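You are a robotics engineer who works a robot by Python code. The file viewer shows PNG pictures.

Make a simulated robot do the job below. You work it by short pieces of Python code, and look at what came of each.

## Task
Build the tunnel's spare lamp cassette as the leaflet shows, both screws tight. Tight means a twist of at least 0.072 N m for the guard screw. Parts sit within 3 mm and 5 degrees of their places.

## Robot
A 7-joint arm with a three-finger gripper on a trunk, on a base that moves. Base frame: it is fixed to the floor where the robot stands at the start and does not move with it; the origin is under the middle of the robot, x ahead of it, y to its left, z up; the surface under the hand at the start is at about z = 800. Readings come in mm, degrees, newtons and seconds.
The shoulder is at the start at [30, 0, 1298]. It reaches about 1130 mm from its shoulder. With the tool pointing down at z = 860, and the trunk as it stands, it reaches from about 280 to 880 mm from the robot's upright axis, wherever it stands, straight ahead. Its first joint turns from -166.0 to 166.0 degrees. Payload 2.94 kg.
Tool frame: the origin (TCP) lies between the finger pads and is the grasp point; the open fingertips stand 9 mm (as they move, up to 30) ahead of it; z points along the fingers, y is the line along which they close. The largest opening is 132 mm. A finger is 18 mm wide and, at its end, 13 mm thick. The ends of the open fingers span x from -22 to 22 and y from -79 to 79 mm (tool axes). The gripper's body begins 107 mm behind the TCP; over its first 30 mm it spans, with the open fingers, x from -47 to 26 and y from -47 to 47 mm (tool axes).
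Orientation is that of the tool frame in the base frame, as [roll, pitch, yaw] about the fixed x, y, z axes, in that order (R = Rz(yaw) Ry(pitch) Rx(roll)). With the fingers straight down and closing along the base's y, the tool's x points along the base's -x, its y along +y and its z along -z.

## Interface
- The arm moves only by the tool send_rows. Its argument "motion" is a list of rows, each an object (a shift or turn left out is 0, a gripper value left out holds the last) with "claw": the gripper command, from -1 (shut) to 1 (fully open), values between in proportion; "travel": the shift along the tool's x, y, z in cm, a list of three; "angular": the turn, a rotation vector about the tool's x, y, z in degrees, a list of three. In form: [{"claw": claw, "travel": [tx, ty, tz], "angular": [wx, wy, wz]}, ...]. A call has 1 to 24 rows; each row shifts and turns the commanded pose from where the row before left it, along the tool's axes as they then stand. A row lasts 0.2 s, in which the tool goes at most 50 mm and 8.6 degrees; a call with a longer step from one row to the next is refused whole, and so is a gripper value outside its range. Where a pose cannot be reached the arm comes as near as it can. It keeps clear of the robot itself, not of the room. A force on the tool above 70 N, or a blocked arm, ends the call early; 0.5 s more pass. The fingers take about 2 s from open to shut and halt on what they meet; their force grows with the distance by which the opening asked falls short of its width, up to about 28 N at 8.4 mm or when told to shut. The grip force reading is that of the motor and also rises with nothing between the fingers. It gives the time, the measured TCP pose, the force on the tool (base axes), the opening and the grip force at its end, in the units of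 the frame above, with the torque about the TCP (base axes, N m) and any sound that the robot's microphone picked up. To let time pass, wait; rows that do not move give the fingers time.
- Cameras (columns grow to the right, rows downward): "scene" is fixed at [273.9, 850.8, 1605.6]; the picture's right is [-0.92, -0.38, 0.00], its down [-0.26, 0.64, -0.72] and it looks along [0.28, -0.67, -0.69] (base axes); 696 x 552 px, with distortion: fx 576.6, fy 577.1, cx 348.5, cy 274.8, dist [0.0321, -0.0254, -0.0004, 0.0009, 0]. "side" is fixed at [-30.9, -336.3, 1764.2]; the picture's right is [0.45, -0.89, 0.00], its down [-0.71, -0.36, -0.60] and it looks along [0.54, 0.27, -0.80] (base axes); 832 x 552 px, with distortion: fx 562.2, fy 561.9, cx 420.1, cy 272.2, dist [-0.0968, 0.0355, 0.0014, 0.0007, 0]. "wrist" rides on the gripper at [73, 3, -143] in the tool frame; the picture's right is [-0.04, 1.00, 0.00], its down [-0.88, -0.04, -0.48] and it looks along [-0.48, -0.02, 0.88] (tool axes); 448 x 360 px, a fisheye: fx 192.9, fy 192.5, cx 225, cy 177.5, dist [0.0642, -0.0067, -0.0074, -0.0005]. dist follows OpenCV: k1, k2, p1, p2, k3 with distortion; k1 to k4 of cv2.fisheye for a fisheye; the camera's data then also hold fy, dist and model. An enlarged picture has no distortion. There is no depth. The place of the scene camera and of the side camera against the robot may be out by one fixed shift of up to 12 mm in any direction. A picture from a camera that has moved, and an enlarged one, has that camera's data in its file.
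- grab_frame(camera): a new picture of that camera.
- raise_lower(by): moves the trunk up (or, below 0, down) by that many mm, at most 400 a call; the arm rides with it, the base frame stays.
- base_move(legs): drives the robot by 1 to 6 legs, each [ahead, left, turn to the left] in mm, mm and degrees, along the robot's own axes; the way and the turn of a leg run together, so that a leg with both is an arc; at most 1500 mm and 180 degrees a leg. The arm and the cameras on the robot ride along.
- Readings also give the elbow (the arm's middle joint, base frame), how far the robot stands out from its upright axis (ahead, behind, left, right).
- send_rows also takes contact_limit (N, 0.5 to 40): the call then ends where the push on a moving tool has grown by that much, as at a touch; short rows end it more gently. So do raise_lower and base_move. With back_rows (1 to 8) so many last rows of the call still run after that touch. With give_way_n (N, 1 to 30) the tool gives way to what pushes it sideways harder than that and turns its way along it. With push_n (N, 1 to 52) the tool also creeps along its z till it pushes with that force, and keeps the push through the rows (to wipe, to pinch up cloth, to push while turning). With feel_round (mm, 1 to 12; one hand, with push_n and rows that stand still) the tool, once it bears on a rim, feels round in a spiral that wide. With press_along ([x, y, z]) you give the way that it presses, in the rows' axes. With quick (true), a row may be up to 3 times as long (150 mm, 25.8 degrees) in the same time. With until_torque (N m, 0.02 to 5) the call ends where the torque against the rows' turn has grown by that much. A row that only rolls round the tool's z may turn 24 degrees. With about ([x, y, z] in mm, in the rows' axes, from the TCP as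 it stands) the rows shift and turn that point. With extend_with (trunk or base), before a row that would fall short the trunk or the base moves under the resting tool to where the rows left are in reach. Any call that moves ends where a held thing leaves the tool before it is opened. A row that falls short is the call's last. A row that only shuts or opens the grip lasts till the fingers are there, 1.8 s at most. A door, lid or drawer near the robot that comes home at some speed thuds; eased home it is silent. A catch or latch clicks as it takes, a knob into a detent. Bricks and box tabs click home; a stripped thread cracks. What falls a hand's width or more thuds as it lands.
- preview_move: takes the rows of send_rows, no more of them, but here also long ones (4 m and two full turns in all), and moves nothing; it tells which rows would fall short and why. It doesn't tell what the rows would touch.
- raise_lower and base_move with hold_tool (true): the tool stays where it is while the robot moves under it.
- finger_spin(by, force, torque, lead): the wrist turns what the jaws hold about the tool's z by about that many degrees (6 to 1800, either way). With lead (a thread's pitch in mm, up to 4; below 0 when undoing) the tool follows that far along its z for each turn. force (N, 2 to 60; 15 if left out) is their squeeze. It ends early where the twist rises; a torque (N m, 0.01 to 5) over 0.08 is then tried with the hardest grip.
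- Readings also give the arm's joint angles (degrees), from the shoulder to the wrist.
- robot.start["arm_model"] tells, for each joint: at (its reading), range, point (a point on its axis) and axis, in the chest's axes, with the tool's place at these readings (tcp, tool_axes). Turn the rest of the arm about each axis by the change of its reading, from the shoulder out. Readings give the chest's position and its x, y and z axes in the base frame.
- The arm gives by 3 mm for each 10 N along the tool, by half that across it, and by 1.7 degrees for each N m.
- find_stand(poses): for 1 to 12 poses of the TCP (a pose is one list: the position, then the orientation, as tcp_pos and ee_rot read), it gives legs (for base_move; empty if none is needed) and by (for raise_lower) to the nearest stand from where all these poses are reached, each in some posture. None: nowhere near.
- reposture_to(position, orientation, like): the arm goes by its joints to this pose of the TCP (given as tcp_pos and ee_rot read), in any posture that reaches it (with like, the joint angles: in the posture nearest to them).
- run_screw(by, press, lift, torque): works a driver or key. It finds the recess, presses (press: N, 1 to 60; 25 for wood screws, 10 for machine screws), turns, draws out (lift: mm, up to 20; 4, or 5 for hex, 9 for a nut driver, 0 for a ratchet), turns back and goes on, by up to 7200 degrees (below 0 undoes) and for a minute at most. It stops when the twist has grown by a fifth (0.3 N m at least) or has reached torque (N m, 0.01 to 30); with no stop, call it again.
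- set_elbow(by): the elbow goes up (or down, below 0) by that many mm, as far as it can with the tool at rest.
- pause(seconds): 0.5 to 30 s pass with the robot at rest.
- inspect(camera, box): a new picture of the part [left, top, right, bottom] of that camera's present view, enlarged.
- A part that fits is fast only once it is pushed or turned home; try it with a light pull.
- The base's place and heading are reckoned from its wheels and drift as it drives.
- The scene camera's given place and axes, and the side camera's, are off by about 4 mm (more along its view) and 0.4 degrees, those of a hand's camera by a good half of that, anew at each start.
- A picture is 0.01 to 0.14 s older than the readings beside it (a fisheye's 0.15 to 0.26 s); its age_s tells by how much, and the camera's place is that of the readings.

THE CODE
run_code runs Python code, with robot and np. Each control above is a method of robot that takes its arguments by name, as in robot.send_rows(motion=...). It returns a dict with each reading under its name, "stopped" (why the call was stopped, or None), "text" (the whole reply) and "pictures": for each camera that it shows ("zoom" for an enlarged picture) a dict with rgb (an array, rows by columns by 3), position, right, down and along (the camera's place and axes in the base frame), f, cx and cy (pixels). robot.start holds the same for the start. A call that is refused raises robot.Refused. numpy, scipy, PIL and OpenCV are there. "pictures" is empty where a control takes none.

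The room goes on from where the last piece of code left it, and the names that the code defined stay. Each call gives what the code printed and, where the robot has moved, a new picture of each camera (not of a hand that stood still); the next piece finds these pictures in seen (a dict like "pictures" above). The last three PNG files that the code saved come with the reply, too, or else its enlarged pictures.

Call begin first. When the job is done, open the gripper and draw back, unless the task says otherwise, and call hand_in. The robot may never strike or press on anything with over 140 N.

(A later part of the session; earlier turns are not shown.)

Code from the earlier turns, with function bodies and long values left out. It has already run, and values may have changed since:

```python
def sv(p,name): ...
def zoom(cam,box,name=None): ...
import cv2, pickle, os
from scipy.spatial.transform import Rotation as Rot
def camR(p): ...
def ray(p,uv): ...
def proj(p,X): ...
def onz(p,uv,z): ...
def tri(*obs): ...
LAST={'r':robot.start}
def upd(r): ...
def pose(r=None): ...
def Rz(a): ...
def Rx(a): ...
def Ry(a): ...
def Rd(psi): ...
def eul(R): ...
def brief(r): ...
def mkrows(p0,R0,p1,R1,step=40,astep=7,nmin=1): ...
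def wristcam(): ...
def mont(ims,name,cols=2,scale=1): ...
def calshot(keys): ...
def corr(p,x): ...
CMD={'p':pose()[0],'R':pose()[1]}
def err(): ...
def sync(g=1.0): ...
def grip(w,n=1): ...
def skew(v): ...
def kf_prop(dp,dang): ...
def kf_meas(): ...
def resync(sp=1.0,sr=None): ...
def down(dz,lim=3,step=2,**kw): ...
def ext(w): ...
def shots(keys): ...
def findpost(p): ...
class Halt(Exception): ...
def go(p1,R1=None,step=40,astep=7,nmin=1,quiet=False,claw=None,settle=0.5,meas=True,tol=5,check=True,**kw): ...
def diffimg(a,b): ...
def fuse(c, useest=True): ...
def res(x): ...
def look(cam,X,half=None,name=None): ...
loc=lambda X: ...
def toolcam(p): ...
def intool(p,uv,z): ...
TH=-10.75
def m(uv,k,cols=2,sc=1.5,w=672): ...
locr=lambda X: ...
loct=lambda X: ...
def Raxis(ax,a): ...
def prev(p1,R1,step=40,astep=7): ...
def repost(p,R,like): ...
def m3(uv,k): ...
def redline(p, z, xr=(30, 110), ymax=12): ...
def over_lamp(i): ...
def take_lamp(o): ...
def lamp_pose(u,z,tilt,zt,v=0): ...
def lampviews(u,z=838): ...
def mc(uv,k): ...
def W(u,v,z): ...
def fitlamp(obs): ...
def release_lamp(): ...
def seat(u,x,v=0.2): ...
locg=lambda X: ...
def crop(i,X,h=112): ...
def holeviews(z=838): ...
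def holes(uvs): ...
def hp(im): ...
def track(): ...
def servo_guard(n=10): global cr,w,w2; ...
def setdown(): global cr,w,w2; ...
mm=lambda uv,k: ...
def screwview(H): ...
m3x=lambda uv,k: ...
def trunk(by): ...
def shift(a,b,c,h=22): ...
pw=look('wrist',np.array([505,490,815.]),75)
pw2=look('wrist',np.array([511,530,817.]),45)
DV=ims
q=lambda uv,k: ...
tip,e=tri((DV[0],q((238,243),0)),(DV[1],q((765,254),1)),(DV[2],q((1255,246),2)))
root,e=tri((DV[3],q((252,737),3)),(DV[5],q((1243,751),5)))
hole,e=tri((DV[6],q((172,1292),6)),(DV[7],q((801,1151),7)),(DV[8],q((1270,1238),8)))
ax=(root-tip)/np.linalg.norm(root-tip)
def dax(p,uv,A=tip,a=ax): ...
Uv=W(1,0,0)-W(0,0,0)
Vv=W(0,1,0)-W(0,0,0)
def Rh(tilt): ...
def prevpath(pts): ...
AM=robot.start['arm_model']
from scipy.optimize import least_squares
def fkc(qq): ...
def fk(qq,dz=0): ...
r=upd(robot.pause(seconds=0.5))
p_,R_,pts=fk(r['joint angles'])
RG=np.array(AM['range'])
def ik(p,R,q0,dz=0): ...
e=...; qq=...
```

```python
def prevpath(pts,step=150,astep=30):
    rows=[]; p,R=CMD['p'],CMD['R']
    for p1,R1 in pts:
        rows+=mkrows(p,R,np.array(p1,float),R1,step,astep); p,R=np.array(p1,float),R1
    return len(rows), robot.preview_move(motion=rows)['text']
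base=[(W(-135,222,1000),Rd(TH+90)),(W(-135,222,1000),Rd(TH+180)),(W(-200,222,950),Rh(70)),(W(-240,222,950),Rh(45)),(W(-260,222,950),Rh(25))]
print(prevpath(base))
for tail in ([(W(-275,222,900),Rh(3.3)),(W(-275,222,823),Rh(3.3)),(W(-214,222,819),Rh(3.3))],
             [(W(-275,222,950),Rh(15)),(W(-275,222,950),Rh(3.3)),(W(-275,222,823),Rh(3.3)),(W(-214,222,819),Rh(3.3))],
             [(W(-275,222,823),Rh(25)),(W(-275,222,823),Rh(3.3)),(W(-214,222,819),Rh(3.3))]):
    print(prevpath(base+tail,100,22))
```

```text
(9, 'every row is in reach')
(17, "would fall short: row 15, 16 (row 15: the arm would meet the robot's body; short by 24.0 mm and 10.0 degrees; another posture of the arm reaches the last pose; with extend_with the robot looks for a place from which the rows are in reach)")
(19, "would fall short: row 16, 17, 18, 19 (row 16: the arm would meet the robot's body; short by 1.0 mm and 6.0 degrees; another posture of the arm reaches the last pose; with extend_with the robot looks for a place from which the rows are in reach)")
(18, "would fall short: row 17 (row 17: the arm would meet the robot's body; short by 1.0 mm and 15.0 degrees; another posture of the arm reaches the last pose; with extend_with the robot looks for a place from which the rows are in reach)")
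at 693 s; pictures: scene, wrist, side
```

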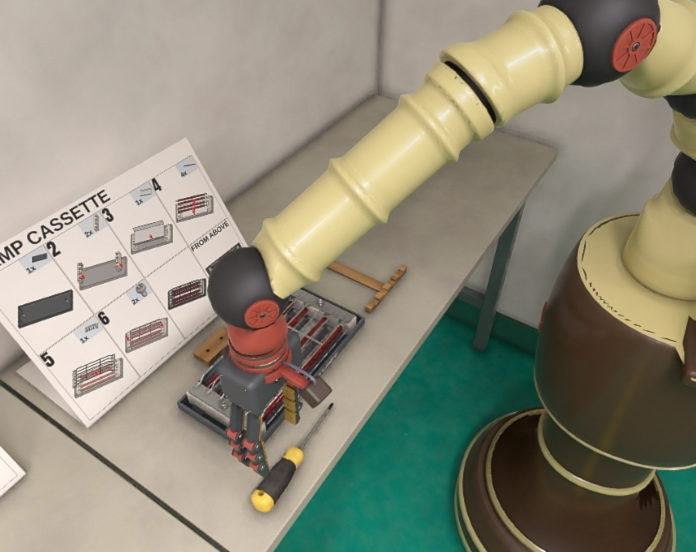

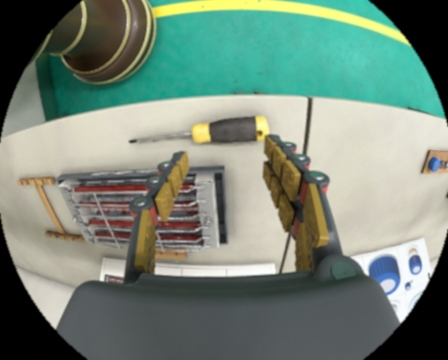

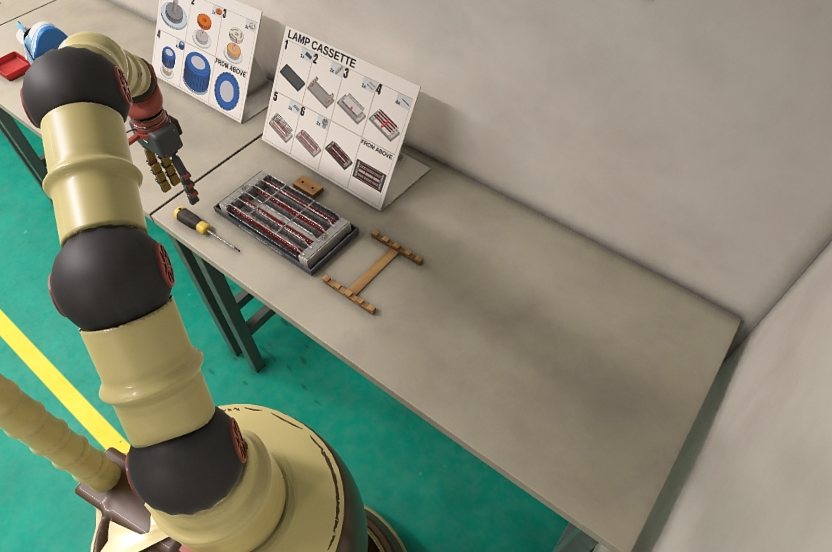

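```python
def Rh2(tilt): return Rh(tilt)@np.diag([-1,-1,1.])
path=[(W(-135,222,1000),Rd(TH)),(W(-200,222,950),Rh2(70)),(W(-240,222,950),Rh2(45)),(W(-260,222,950),Rh2(25)),(W(-275,222,900),Rh2(3.3)),(W(-275,222,823),Rh2(3.3)),(W(-214,222,819),Rh2(3.3))]
print(prevpath(path,80,15))
qq=LAST['r']['joint angles']
for p,R in path:
    qq,e=ik(p,R,qq); print(np.round(qq),round(e,1),np.round(fk(qq)[2][3]),np.round(fk(qq)[2][5]))
for dz in (0,-180):
  for j3 in (23,50,80):
    qq,e=ik(W(-214,222,819),Rh(3.3),[-77,50,j3,50,-90,86,-28],dz); print(dz,np.round(qq),round(e,1),np.round(fk(qq,dz)[2][3]))
```

```text
(12, "would fall short: row 10, 11 (row 10: the arm would meet the robot's body; short by 25.0 mm and 10.0 degrees; another posture of the arm reaches the last pose; with extend_with the robot looks for a place from which the rows are in reach)")
[-50.  38.  23.  50.   0.  69.  60.] 0.0 [ 260.  278. 1377.] [ 520.  583. 1268.]
[-61.  33.  23.  69. -25.  51.  87.] 0.0 [ 191.  298. 1408.] [ 366.  612. 1202.]
[-72.  35.  23.  77. -58.  56. 122.] 0.0 [ 133.  330. 1400.] [ 230.  638. 1140.]
[-79.  41.  23.  77. -74.  70. 138.] 0.0 [ 102.  367. 1360.] [ 158.  651. 1063.]
[-82.  57.  23.  70. -86.  89. 150.] 0.0 [  86.  418. 1252.] [119. 659. 915.]
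[-82.  66.  23.  63. -86.  88. 152.] 0.0 [  88.  431. 1184.] [119. 659. 838.]
[-77.  66.  23.  63. -90.  86. 152.] 0.0 [ 127.  425. 1181.] [179. 647. 834.]
0 [-77.  66.  23.  63. -90.  86. -28.] 0.0 [ 127.  425. 1181.]
0 [-77.  56.  50.  39. -90.  86. -35.] 0.0 [ 118.  386. 1150.]
0 [-77.  55.  76.   2. -89.  86. -47.] 0.0 [ 104.  324. 1083.]
-180 [-77.  46.  23.  75. -90.  86. -35.] 0.0 [ 117.  382. 1147.]
-180 [-77.  34.  50.  54. -90.  86. -42.] 0.0 [ 110.  351. 1116.]
-180 [-77.  26.  80.  20. -89.  86. -53.] 0.0 [  99.  301. 1048.]
at 693 s; pictures: scene, wrist, side
```

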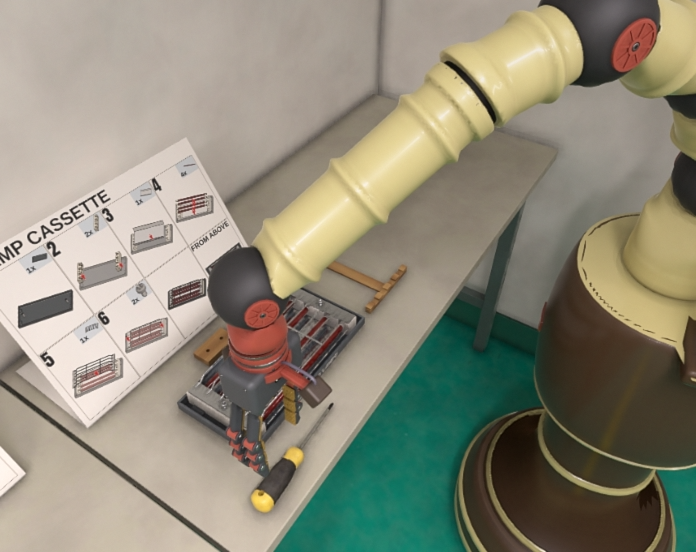

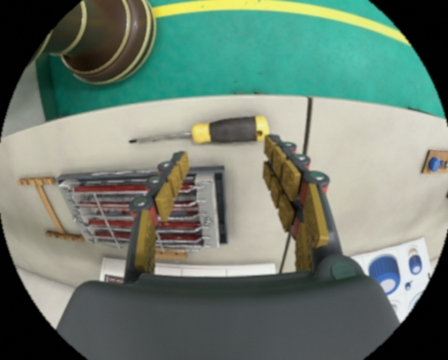

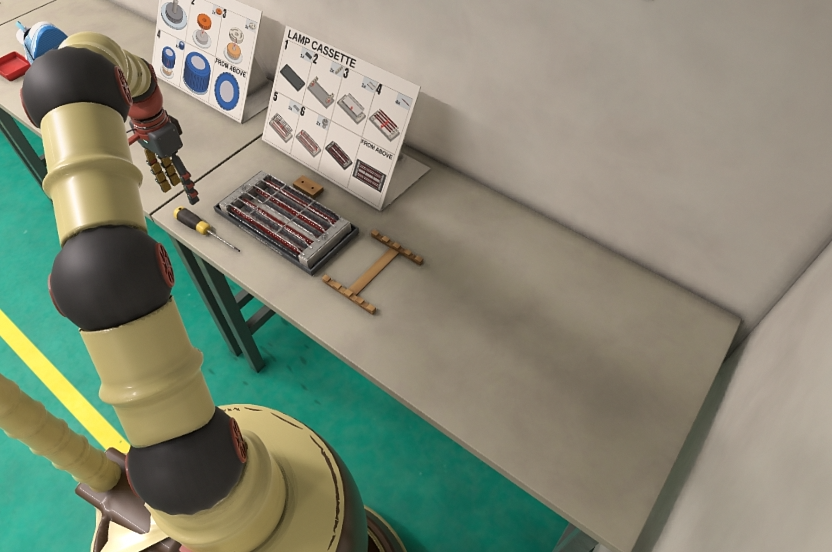

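```python
for Rf,b0 in ((Rh,[(W(-135,215,1000),Rd(TH+90)),(W(-135,215,1000),Rd(TH+180))]),(Rh2,[(W(-135,215,1000),Rd(TH))])):
  for u in (-222,-235,-250):
    path=b0+[(W(-170,215,950),Rf(60)),(W(-200,215,930),Rf(30)),(W(u,215,900),Rf(3.3)),(W(u,215,819),Rf(3.3)),(W(-214,215,819),Rf(3.3))]
    print(u,prevpath(path,80,20))
```

```text
-222 (19, 'every row is in reach')
-235 (19, 'every row is in reach')
-250 (19, 'every row is in reach')
-222 (11, 'every row is in reach')
-235 (11, 'every row is in reach')
-250 (11, 'every row is in reach')
at 693 s; pictures: scene, wrist, side
```

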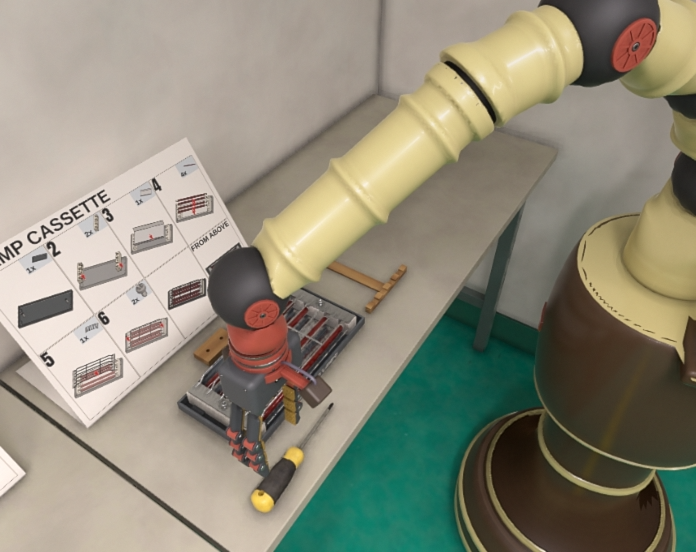

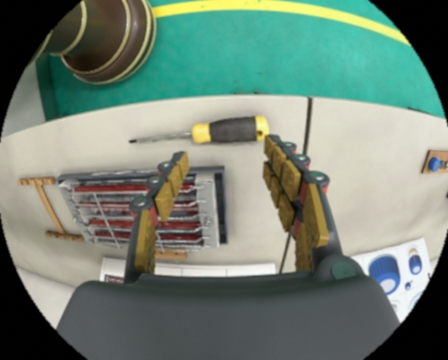

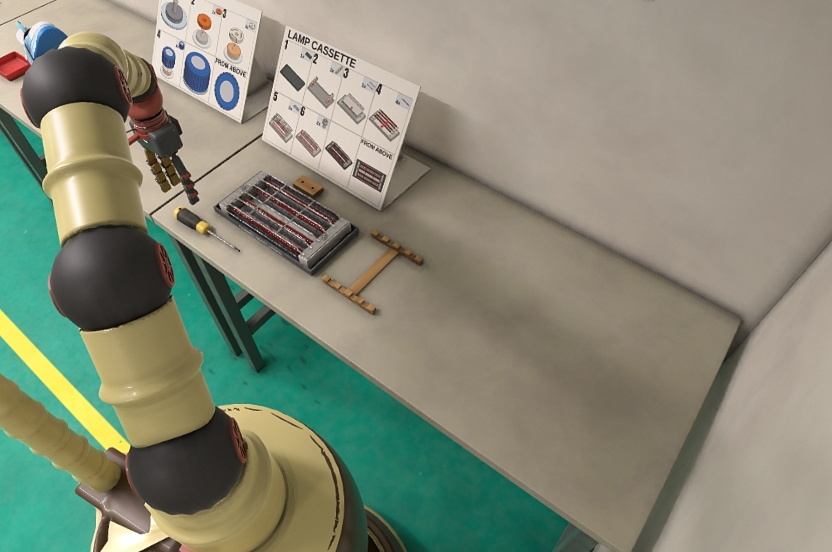

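```python
DRV0=dict(tip=np.array([489.5,379.0,807.]),head=82.4)
a0=np.array([np.cos(np.radians(82.4)),np.sin(np.radians(82.4)),0])
G0=W(-136.5,186,0); PS0=82.4-180
def ft(n=30):
    F=[];T=[]
    for i in range(n):
        r=upd(robot.pause(seconds=0.5)); F.append(r['mean force']); T.append(r['wrist_torque'])
    F=np.array(F);T=np.array(T); print('F',F.mean(0).round(3),(F.std(0)/n**.5).round(3),'T',(T.mean(0)*1000).round(1),(T.std(0)/n**.5*1000).round(1)); return F.mean(0),T.mean(0)
go([G0[0],G0[1],930],Rd(PS0))
grip(33)
go([G0[0],G0[1],890])
FT0=ft(40)
grip(56)
pw=look('wrist',np.array([G0[0],G0[1],817]),60)
def mark(p,pts,col=(255,0,0)):
    im=p['rgb'].copy()
    for X in pts:
        u,v=proj(p,X); cv2.drawMarker(im,(int(round(u)),int(round(v))),col,cv2.MARKER_CROSS,7,1)
    return im
nrm=np.array([a0[1],-a0[0],0])
pts=[G0+a0*(s-170)+nrm*k*r_+[0,0,807+s*0.056] for s,r_ in ((111,13.2),(140,14.6),(163,16.15),(180,16.15),(198,16.15)) for k in (-1,1)]+[G0+a0*(205-170)+[0,0,818.5]]
mont([mark(pw,pts)],'a.png',1,2)
```

```text
est [511.83 547.65 929.86] err [ 0.51 -0.09 -0.3 ] [-0.23 -0.17 -0.3 ] F [-0.2, 0.08, 0.13] w 70.7 g 0.1
t 697.5 p [512.7, 547.4, 929.6] rot [179.9, 0.2, 82.1] F [0.5, 0.4, -0.8] T [-0.01, 0.01, 0.0] w 33.3 g 0.1 stop None
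    mean force: [-0.11, -0.06, 0.07] | joints allow a turn about the tool's z of: [20.0, -310.0]
est [511.72 547.45 889.74] err [ 0.41 -0.79 -0.9 ] [-0.26 -0.02 -0.23] F [0.18, -0.07, 0.11] w 33.3 g 0.0
F [-0.04 -0.08  0.01] [0.03 0.04 0.04] T [-2.8 -4.8  6. ] [3.2 3.2 3.3]
t 720.0 p [511.8, 549.0, 887.7] rot [179.6, 0.1, 82.1] F [0.1, 0.3, 0.4] T [0.0, 0.0, 0.0] w 56.4 g 0.1 stop None
    mean force: [-0.1, -0.06, 0.05] | joints allow a turn about the tool's z of: [20.0, -310.0]
at 720 s; pictures: scene, wrist, side, a.png
```

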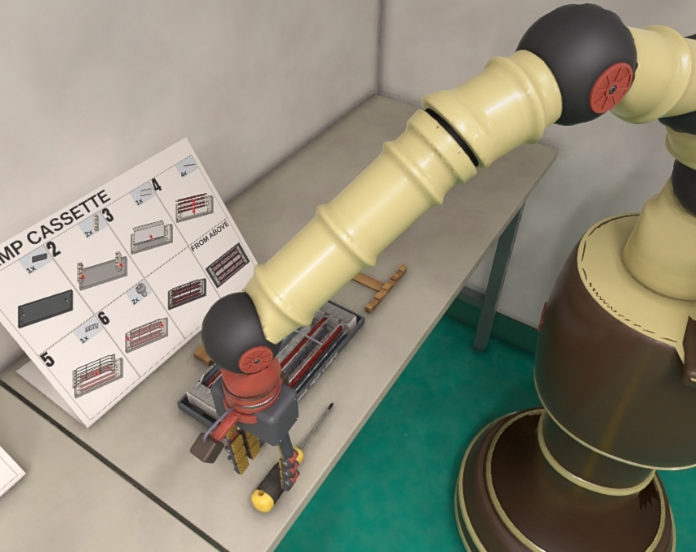

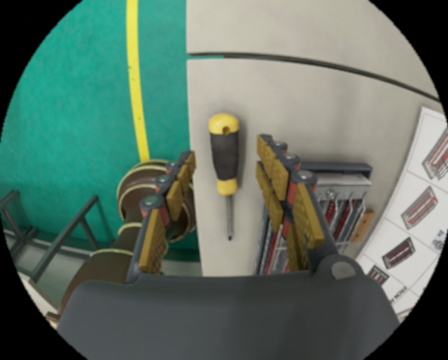

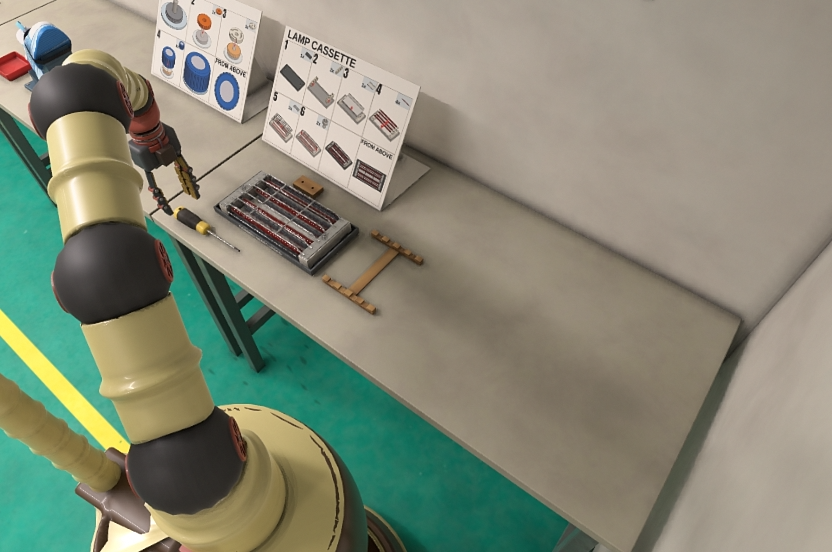

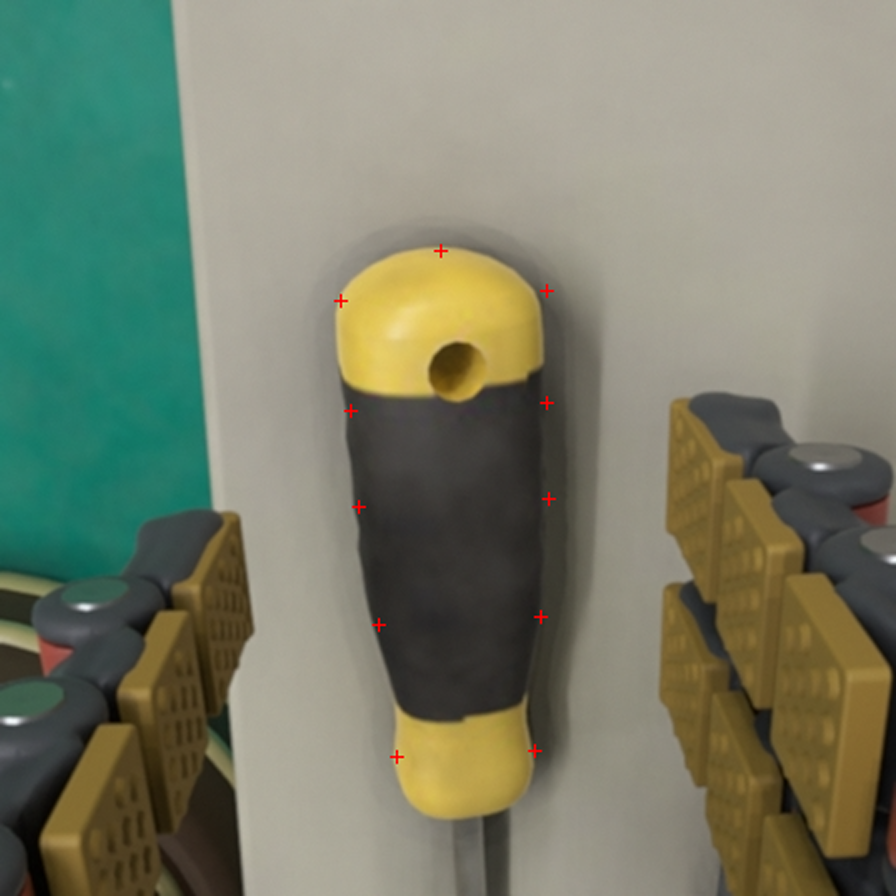

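```python
Gp=G0-nrm*0.8
go([Gp[0],Gp[1],850],step=15)
grip(44)
go([Gp[0],Gp[1],835.5],step=3,contact_limit=4)
for w_ in (38,33,29,25): grip(w_)
r=upd(robot.pause(seconds=0.5)); brief(r)
GRIP0=(CMD['p'].copy(),CMD['R'].copy())
ps=look('scene',np.array([G0[0],G0[1],817]),58); pd=look('side',np.array([G0[0],G0[1],817]),69)
mont([ps,pd],'a.png',2,1)
```

```text
est [510.91 547.94 849.59] err [ 0.2   0.71 -1.9 ] [-0.05 -0.34 -0.19] F [-0.32, 0.13, 0.09] w 56.4 g 0.0
t 723.0 p [510.7, 548.8, 848.8] rot [179.7, 0.1, 82.1] F [-0.4, -1.0, 0.3] T [0.0, 0.0, -0.02] w 44.4 g 0.1 stop None
    mean force: [0.28, -0.08, -0.07] | joints allow a turn about the tool's z of: [20.0, -310.0]
est [510.83 547.99 835.48] err [ 0.    1.11 -0.1 ] [-0.03 -0.18 -0.16] F [-0.38, 0.09, 0.07] w 44.4 g 0.0
t 725.7 p [511.1, 549.8, 835.3] rot [-180.0, -0.1, 82.1] F [0.4, 0.0, -0.2] T [0.02, 0.02, 0.02] w 37.7 g 0.1 stop None
    mean force: [-0.01, -0.04, -0.21] | joints allow a turn about the tool's z of: [20.0, -310.0]
t 726.3 p [511.5, 547.4, 836.1] rot [-179.9, -0.1, 82.1] F [-1.3, 0.9, -0.3] T [0.01, -0.02, 0.01] w 33.6 g 1.7 stop None
    mean force: [-0.25, -0.11, -0.36] | joints allow a turn about the tool's z of: [20.0, -310.0]
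t 727.1 p [511.0, 547.6, 836.1] rot [-179.9, 0.0, 82.1] F [-1.0, 0.1, 0.7] T [-0.01, 0.06, -0.02] w 33.2 g 12.2 stop None
    mean force: [0.48, -0.11, -0.02] | joints allow a turn about the tool's z of: [20.0, -310.0]
t 727.9 p [511.3, 547.4, 836.2] rot [179.9, -0.1, 81.9] F [-0.1, 0.0, 0.5] T [-0.03, 0.06, -0.08] w 33.2 g 26.1 stop None
    mean force: [-0.55, 0.75, 0.82] | joints allow a turn about the tool's z of: [20.0, -310.0]
t 728.4 p [511.4, 547.4, 836.3] rot [179.8, -0.1, 81.9] F [-0.7, 0.3, 1.2] T [-0.02, 0.01, -0.07] w 33.2 g 27.2 stop None
    mean force: [-0.43, 0.87, 0.7]
at 728 s; pictures: scene, wrist, side, a.png
```

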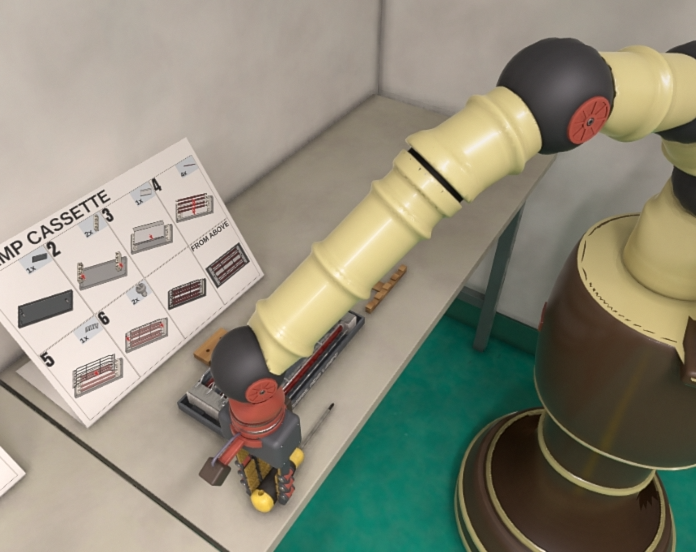

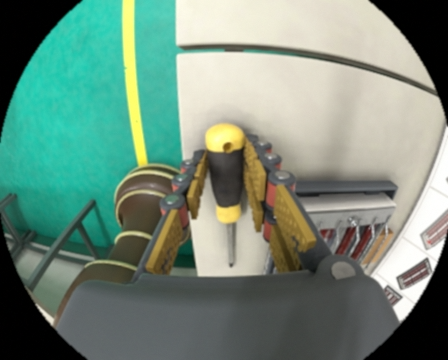

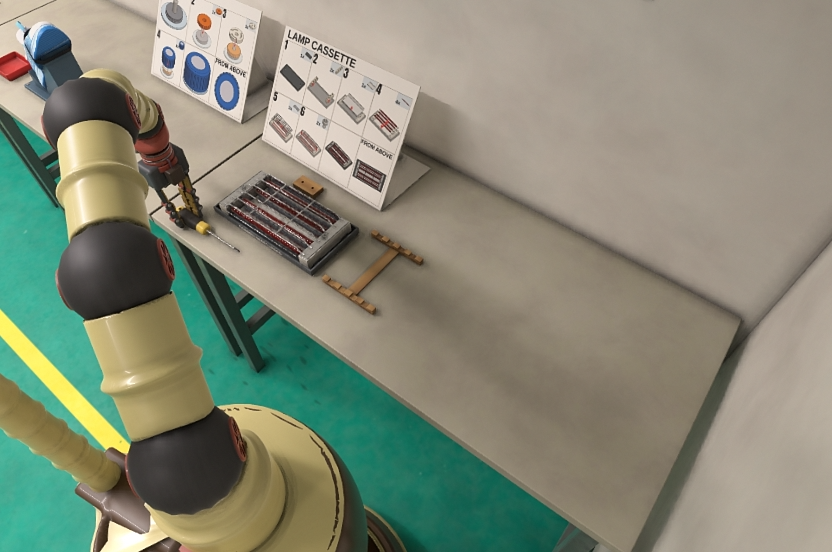

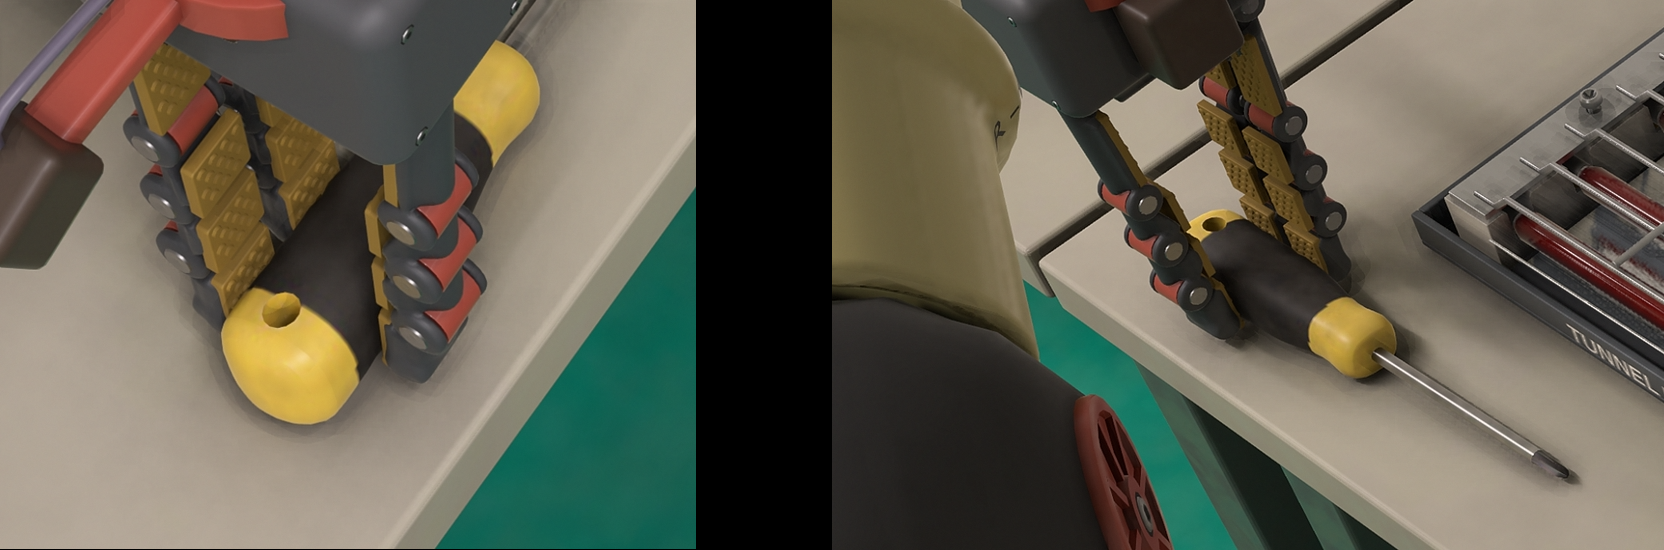

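```python
w0=look('wrist',CMD['p']+[0,0,-18]-a0*60,75)
trunk(3); brief(LAST['r'])
go(CMD['p']+[0,0,12],step=4)
go([G0[0],G0[1],890],step=10)
FT1=ft(60)
dF=FT1[0]-FT0[0]; dT=FT1[1]-FT0[1]; print(dF,dT)
# T = r x F, F=(0,0,-w): Tx=-ry*w ; Ty=rx*w
w_=-dF[2]; rr=np.array([dT[1],-dT[0],0])/w_*1000; print('w',w_,'r',rr,'s',170+rr@a0)
rr=np.array([FT1[1][1],-FT1[1][0],0])/(-FT1[0][2])*1000; print('no baseline r',rr,'s',170+rr@a0)
w1=look('wrist',CMD['p']+[0,0,-18]-a0*60,75)
mont([w0,w1],'a.png',2,1.5)
```

```text
t 729.9 p [510.7, 549.1, 837.7] rot [179.9, -0.3, 81.9] F [-0.2, -0.2, -1.0] T [0.06, -0.04, 0.02] w 33.2 g 26.9 stop None
    mean force: [-0.24, -0.02, -0.71]
est [511.15 548.17 850.42] err [ 1.97  0.91 -0.48] [ 0.39 -0.02 -0.34] F [-0.19, -0.07, -0.69] w 33.2 g 26.6
est [511.69 547.53 889.92] err [ 0.71 -1.09 -0.6 ] [ 0.35 -0.01 -0.29] F [-0.24, -0.22, -1.24] w 33.2 g 26.8
F [-0.02  0.03 -0.81] [0.03 0.03 0.03] T [49.8 -6.8 -4.8] [2.7 2.3 2.2]
[ 0.01  0.1  -0.82] [ 0.05 -0.   -0.01]
w 0.8218333333333332 r [ -2.53 -63.98   0.  ] s 106.24382319456998
no baseline r [ -8.45 -61.61   0.  ] s 107.81249566541254
at 763 s; pictures: scene, wrist, side, a.png
```

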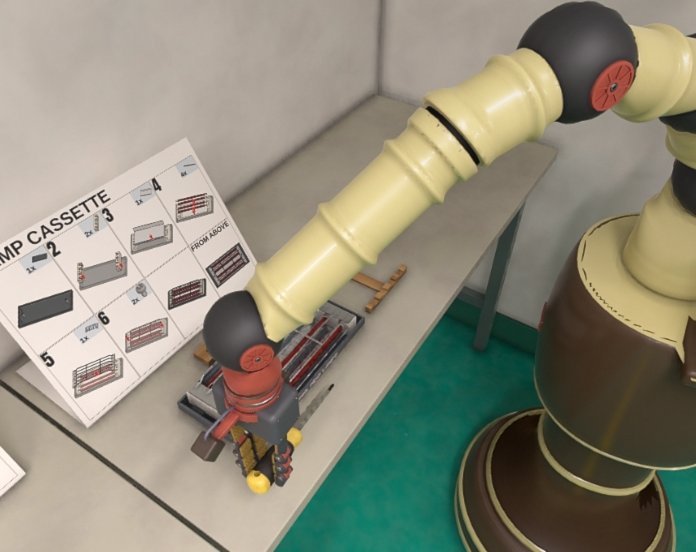

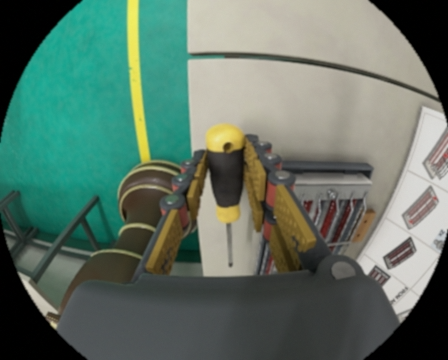

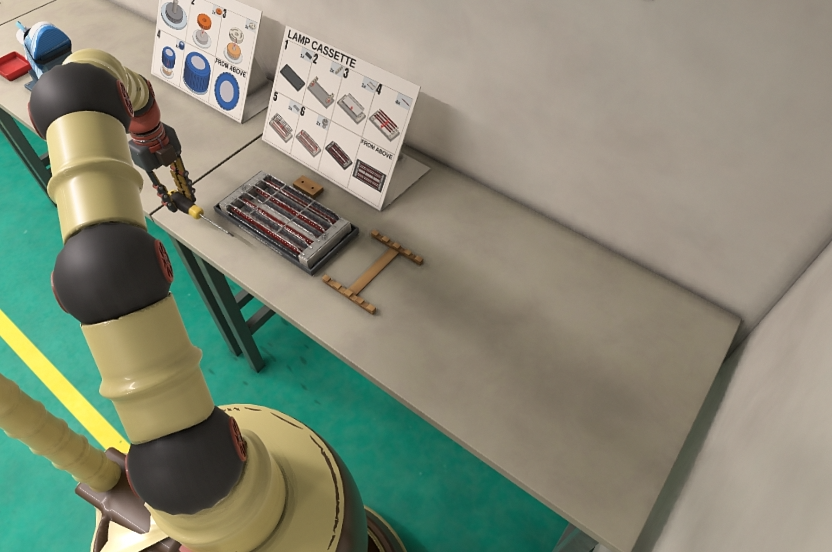

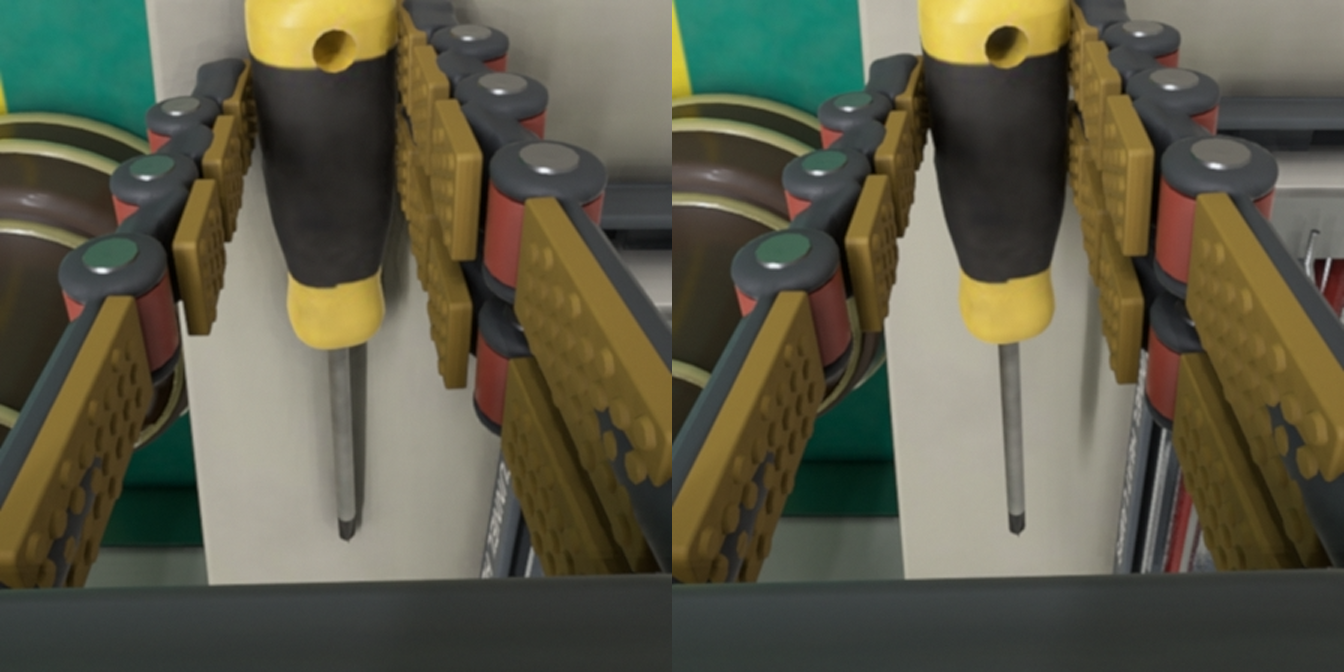

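```python
go([G0[0],G0[1],925],step=12)
go(W(-213.3,215,925),Rd(TH),step=20,astep=5)
go(W(-213.3,215,846),step=15)
go(W(-213.3,215,839),step=2,contact_limit=3)
for i in range(6):
    r=trunk(-1.0); print(CMD['p'][2].round(1),r['mean force'],r['wrist_torque'])
    if r['mean force'][2]>0.3: break
X=W(-160,215,815)
pw=look('wrist',X,70); ps=look('scene',X,70); pd=look('side',X,80)
mont([ps,pd,pw],'a.png',2,1)
```

```text
est [511.83 547.66 924.91] err [ 1.81 -0.19 -0.7 ] [ 0.35 -0.01 -0.29] F [-0.11, 0.25, -0.48] w 33.2 g 26.4
est [441.26 590.09 925.12] err [-1.05 -1.5   0.4 ] [ 0.2  -0.04 -0.05] F [0.45, -0.03, -0.57] w 33.2 g 26.8
est [441.59 591.33 846.03] err [0.15 3.4  0.1 ] [ 0.16 -0.03 -0.05] F [0.17, -0.22, -1.08] w 33.2 g 26.0
est [441.6  590.54 838.84] err [ 0.25  0.2  -0.8 ] [ 0.13 -0.03 -0.04] F [-0.04, -0.44, -0.94] w 33.2 g 25.9
837.8 [-0.19, 0.27, -0.5] [0.01, -0.01, -0.01]
836.8 [0.22, 0.19, -0.9] [0.02, 0.04, -0.04]
835.8 [-0.53, 0.01, 0.63] [0.0, -0.02, 0.01]
at 777 s; pictures: scene, wrist, side, a.png
```

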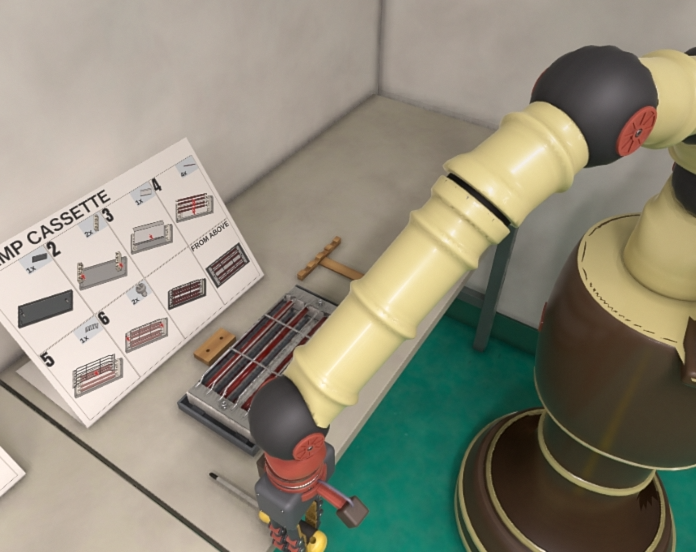

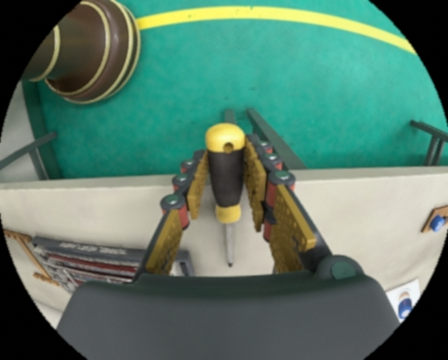

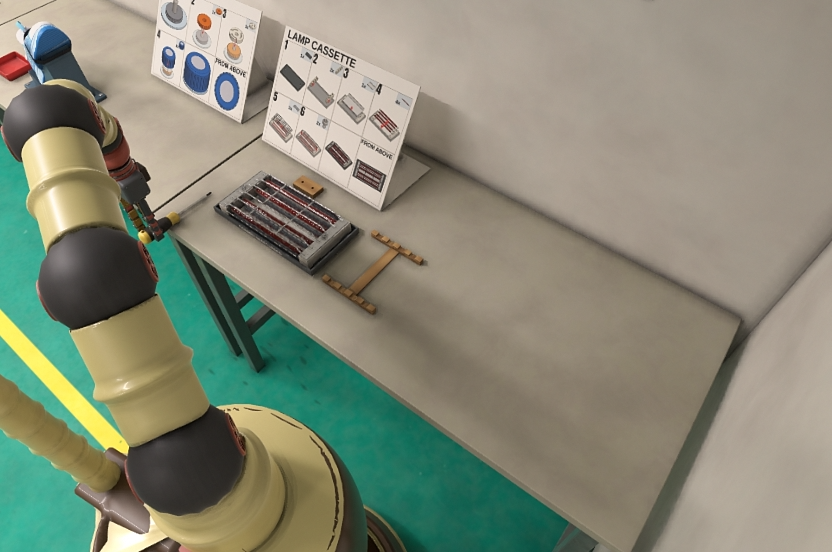

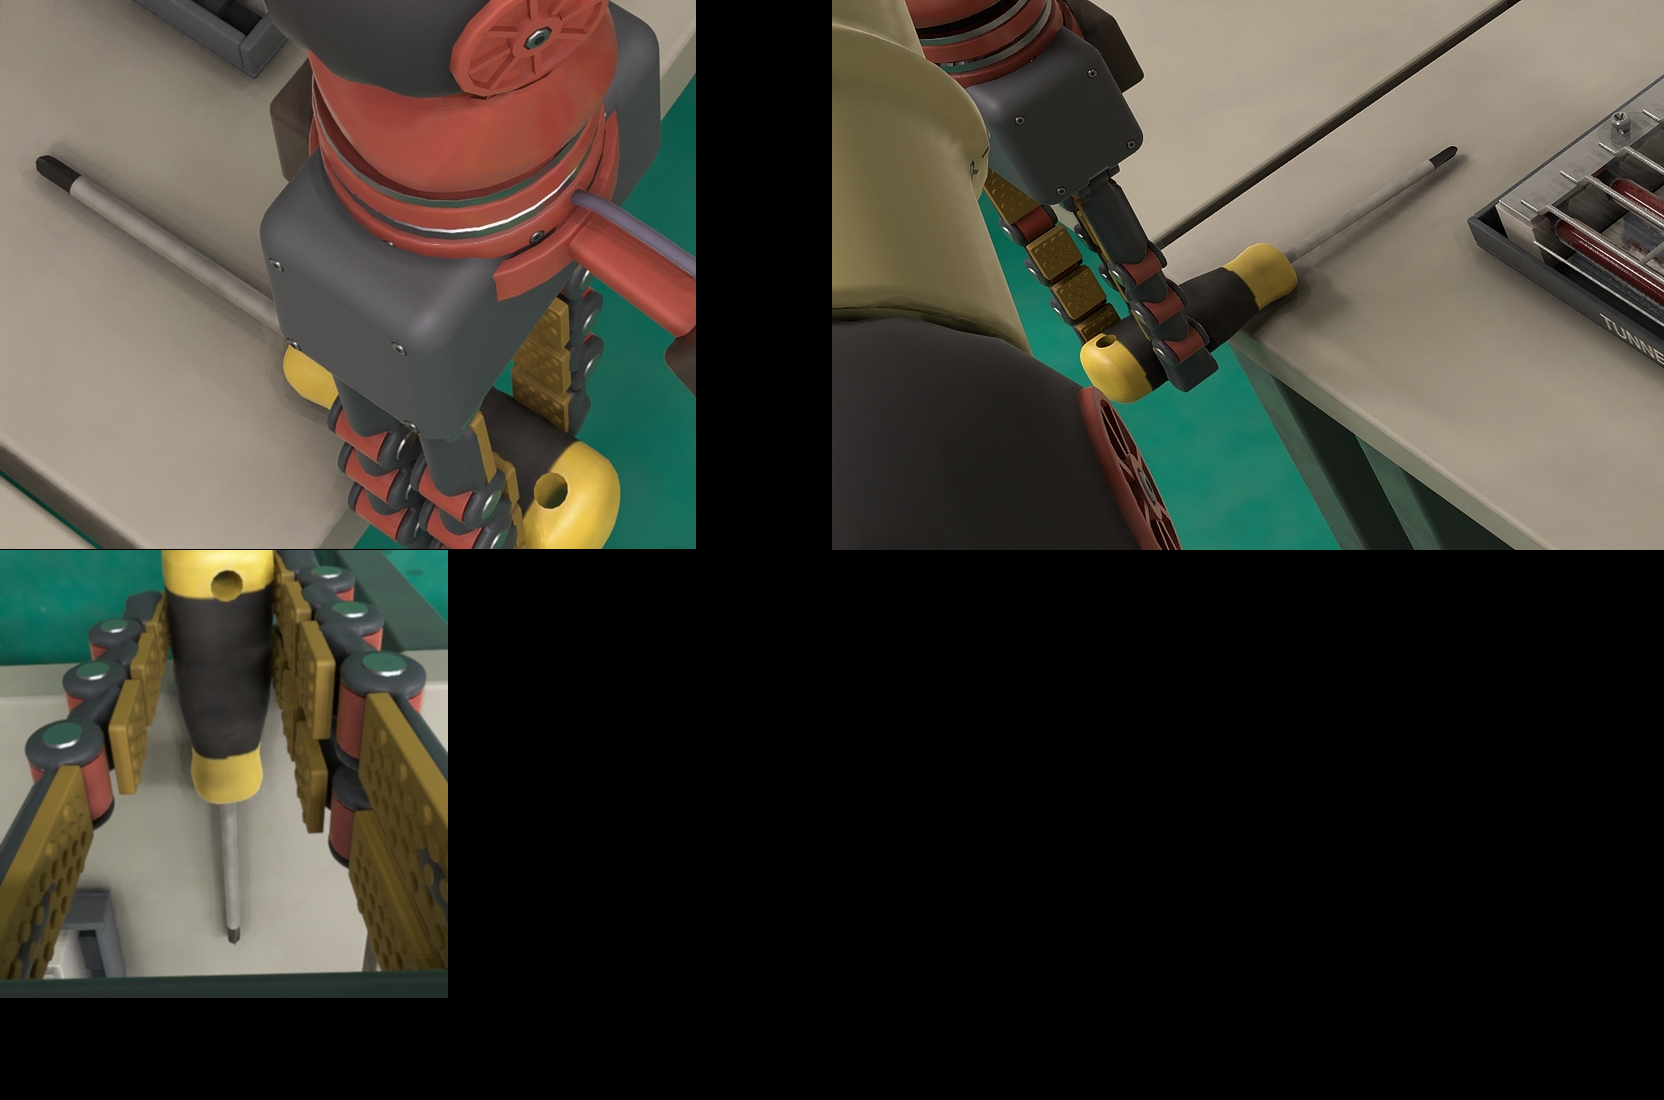

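```python
PLACE=(CMD['p'].copy(),CMD['R'].copy())
for w_ in (29,32.3,35.4): grip(w_)
r=upd(robot.pause(seconds=1.5)); brief(r)
pd1=look('side',X,80); pw1=look('wrist',X,70)
mont([pd,pd1,pw,pw1],'a.png',2,1)
```

```text
t 777.6 p [441.3, 591.5, 835.0] rot [180.0, 0.1, 169.2] F [0.6, -0.7, 0.9] T [-0.02, -0.03, -0.05] w 33.2 g 12.6 stop None
    mean force: [-0.43, -0.56, 0.48] | joints allow a turn about the tool's z of: [100.0, -230.0]
t 778.5 p [441.5, 590.4, 835.3] rot [-179.9, 0.1, 169.2] F [-0.1, -0.3, 0.4] T [-0.01, 0.05, 0.01] w 33.2 g 2.0 stop None
    mean force: [-0.26, -0.09, 0.2] | joints allow a turn about the tool's z of: [100.0, -230.0]
t 779.5 p [441.0, 590.4, 835.1] rot [179.8, -0.3, 169.0] F [-0.4, -0.8, 0.1] T [-0.01, 0.03, 0.02] w 38.8 g 0.1 stop None
    mean force: [0.24, 0.11, -0.07] | joints allow a turn about the tool's z of: [100.0, -230.0]
t 781.0 p [441.7, 590.9, 834.5] rot [179.8, -0.3, 169.0] F [0.3, 0.3, -0.6] T [0.02, -0.03, -0.02] w 35.6 g 0.0 stop None
    mean force: [-0.09, 0.2, 0.34]
at 781 s; pictures: scene, wrist, side, a.png
```

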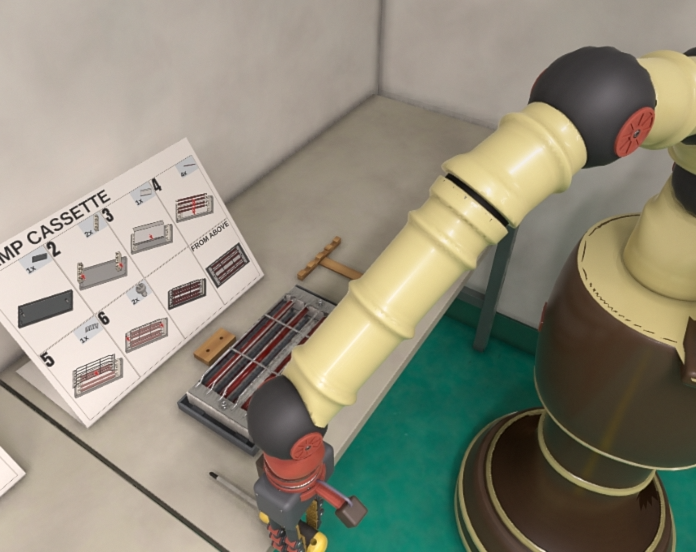

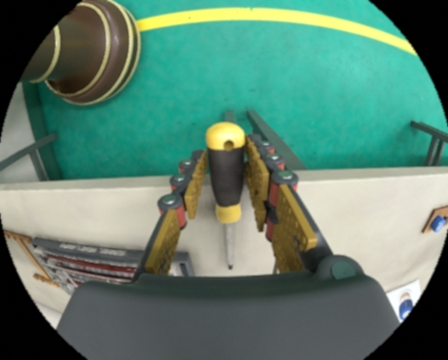

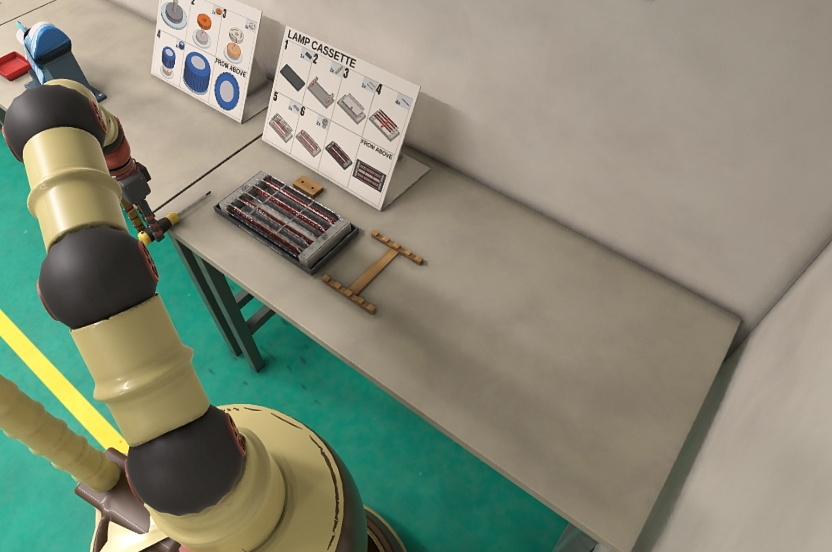

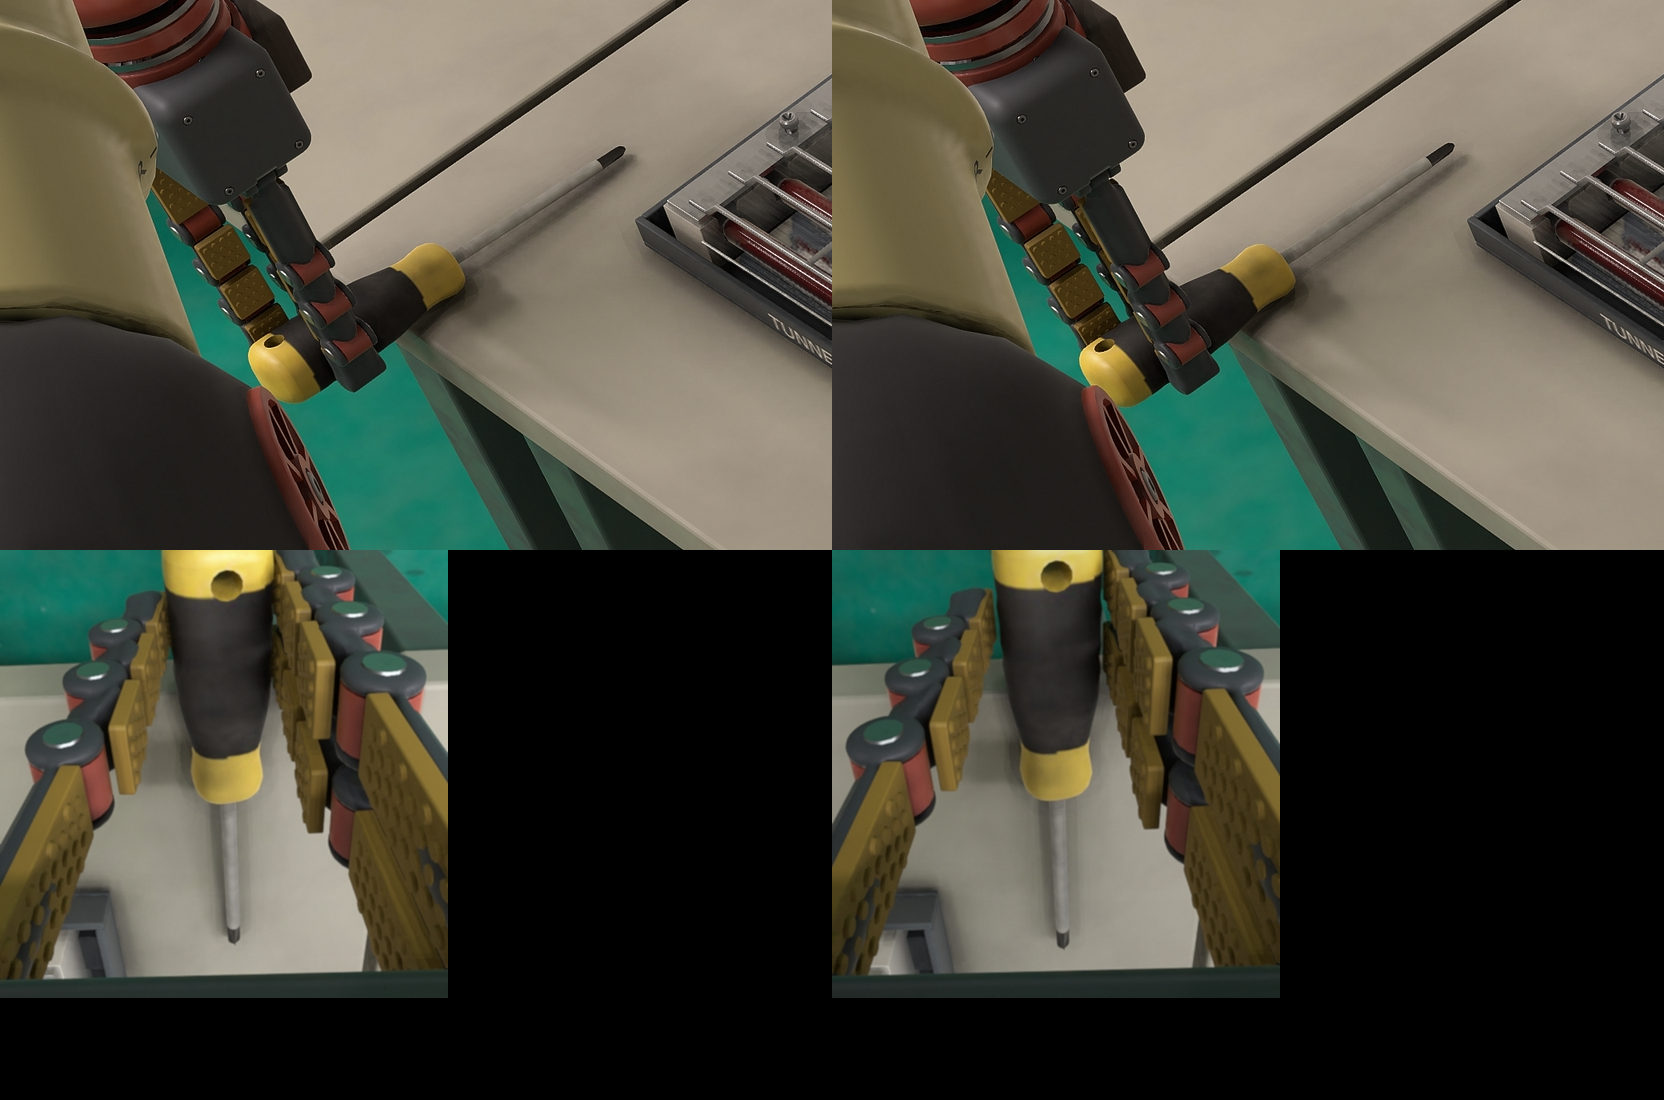

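```python
grip(42); upd(robot.pause(seconds=2)); pd2=look('side',X,80); upd(robot.pause(seconds=3)); pd3=look('side',X,80)
mont([pd1['rgb'][100:450,200:700],pd2['rgb'][100:450,200:700],pd3['rgb'][100:450,200:700]],'a.png',2,1.5)
def yel(p):
    im=p['rgb'].astype(int)[300:450,230:330]; mk=(im[...,0]>150)&(im[...,1]>120)&(im[...,2]<90); yy,xx=np.nonzero(mk); return xx.mean().round(2),yy.mean().round(2),len(xx)
print([yel(p) for p in (pd,pd1,pd2,pd3)])
```

```text
t 781.8 p [442.2, 590.7, 834.4] rot [179.7, 0.0, 169.1] F [-0.1, 0.2, -0.1] T [-0.01, 0.02, 0.02] w 41.7 g 0.1 stop None
    mean force: [0.06, 0.0, -0.14] | joints allow a turn about the tool's z of: [100.0, -230.0]
[(np.float64(45.31), np.float64(67.37), 1465), (np.float64(44.91), np.float64(69.6), 1303), (np.float64(44.85), np.float64(70.11), 1323), (np.float64(44.84), np.float64(70.05), 1328)]
at 787 s; pictures: scene, wrist, side, a.png
```

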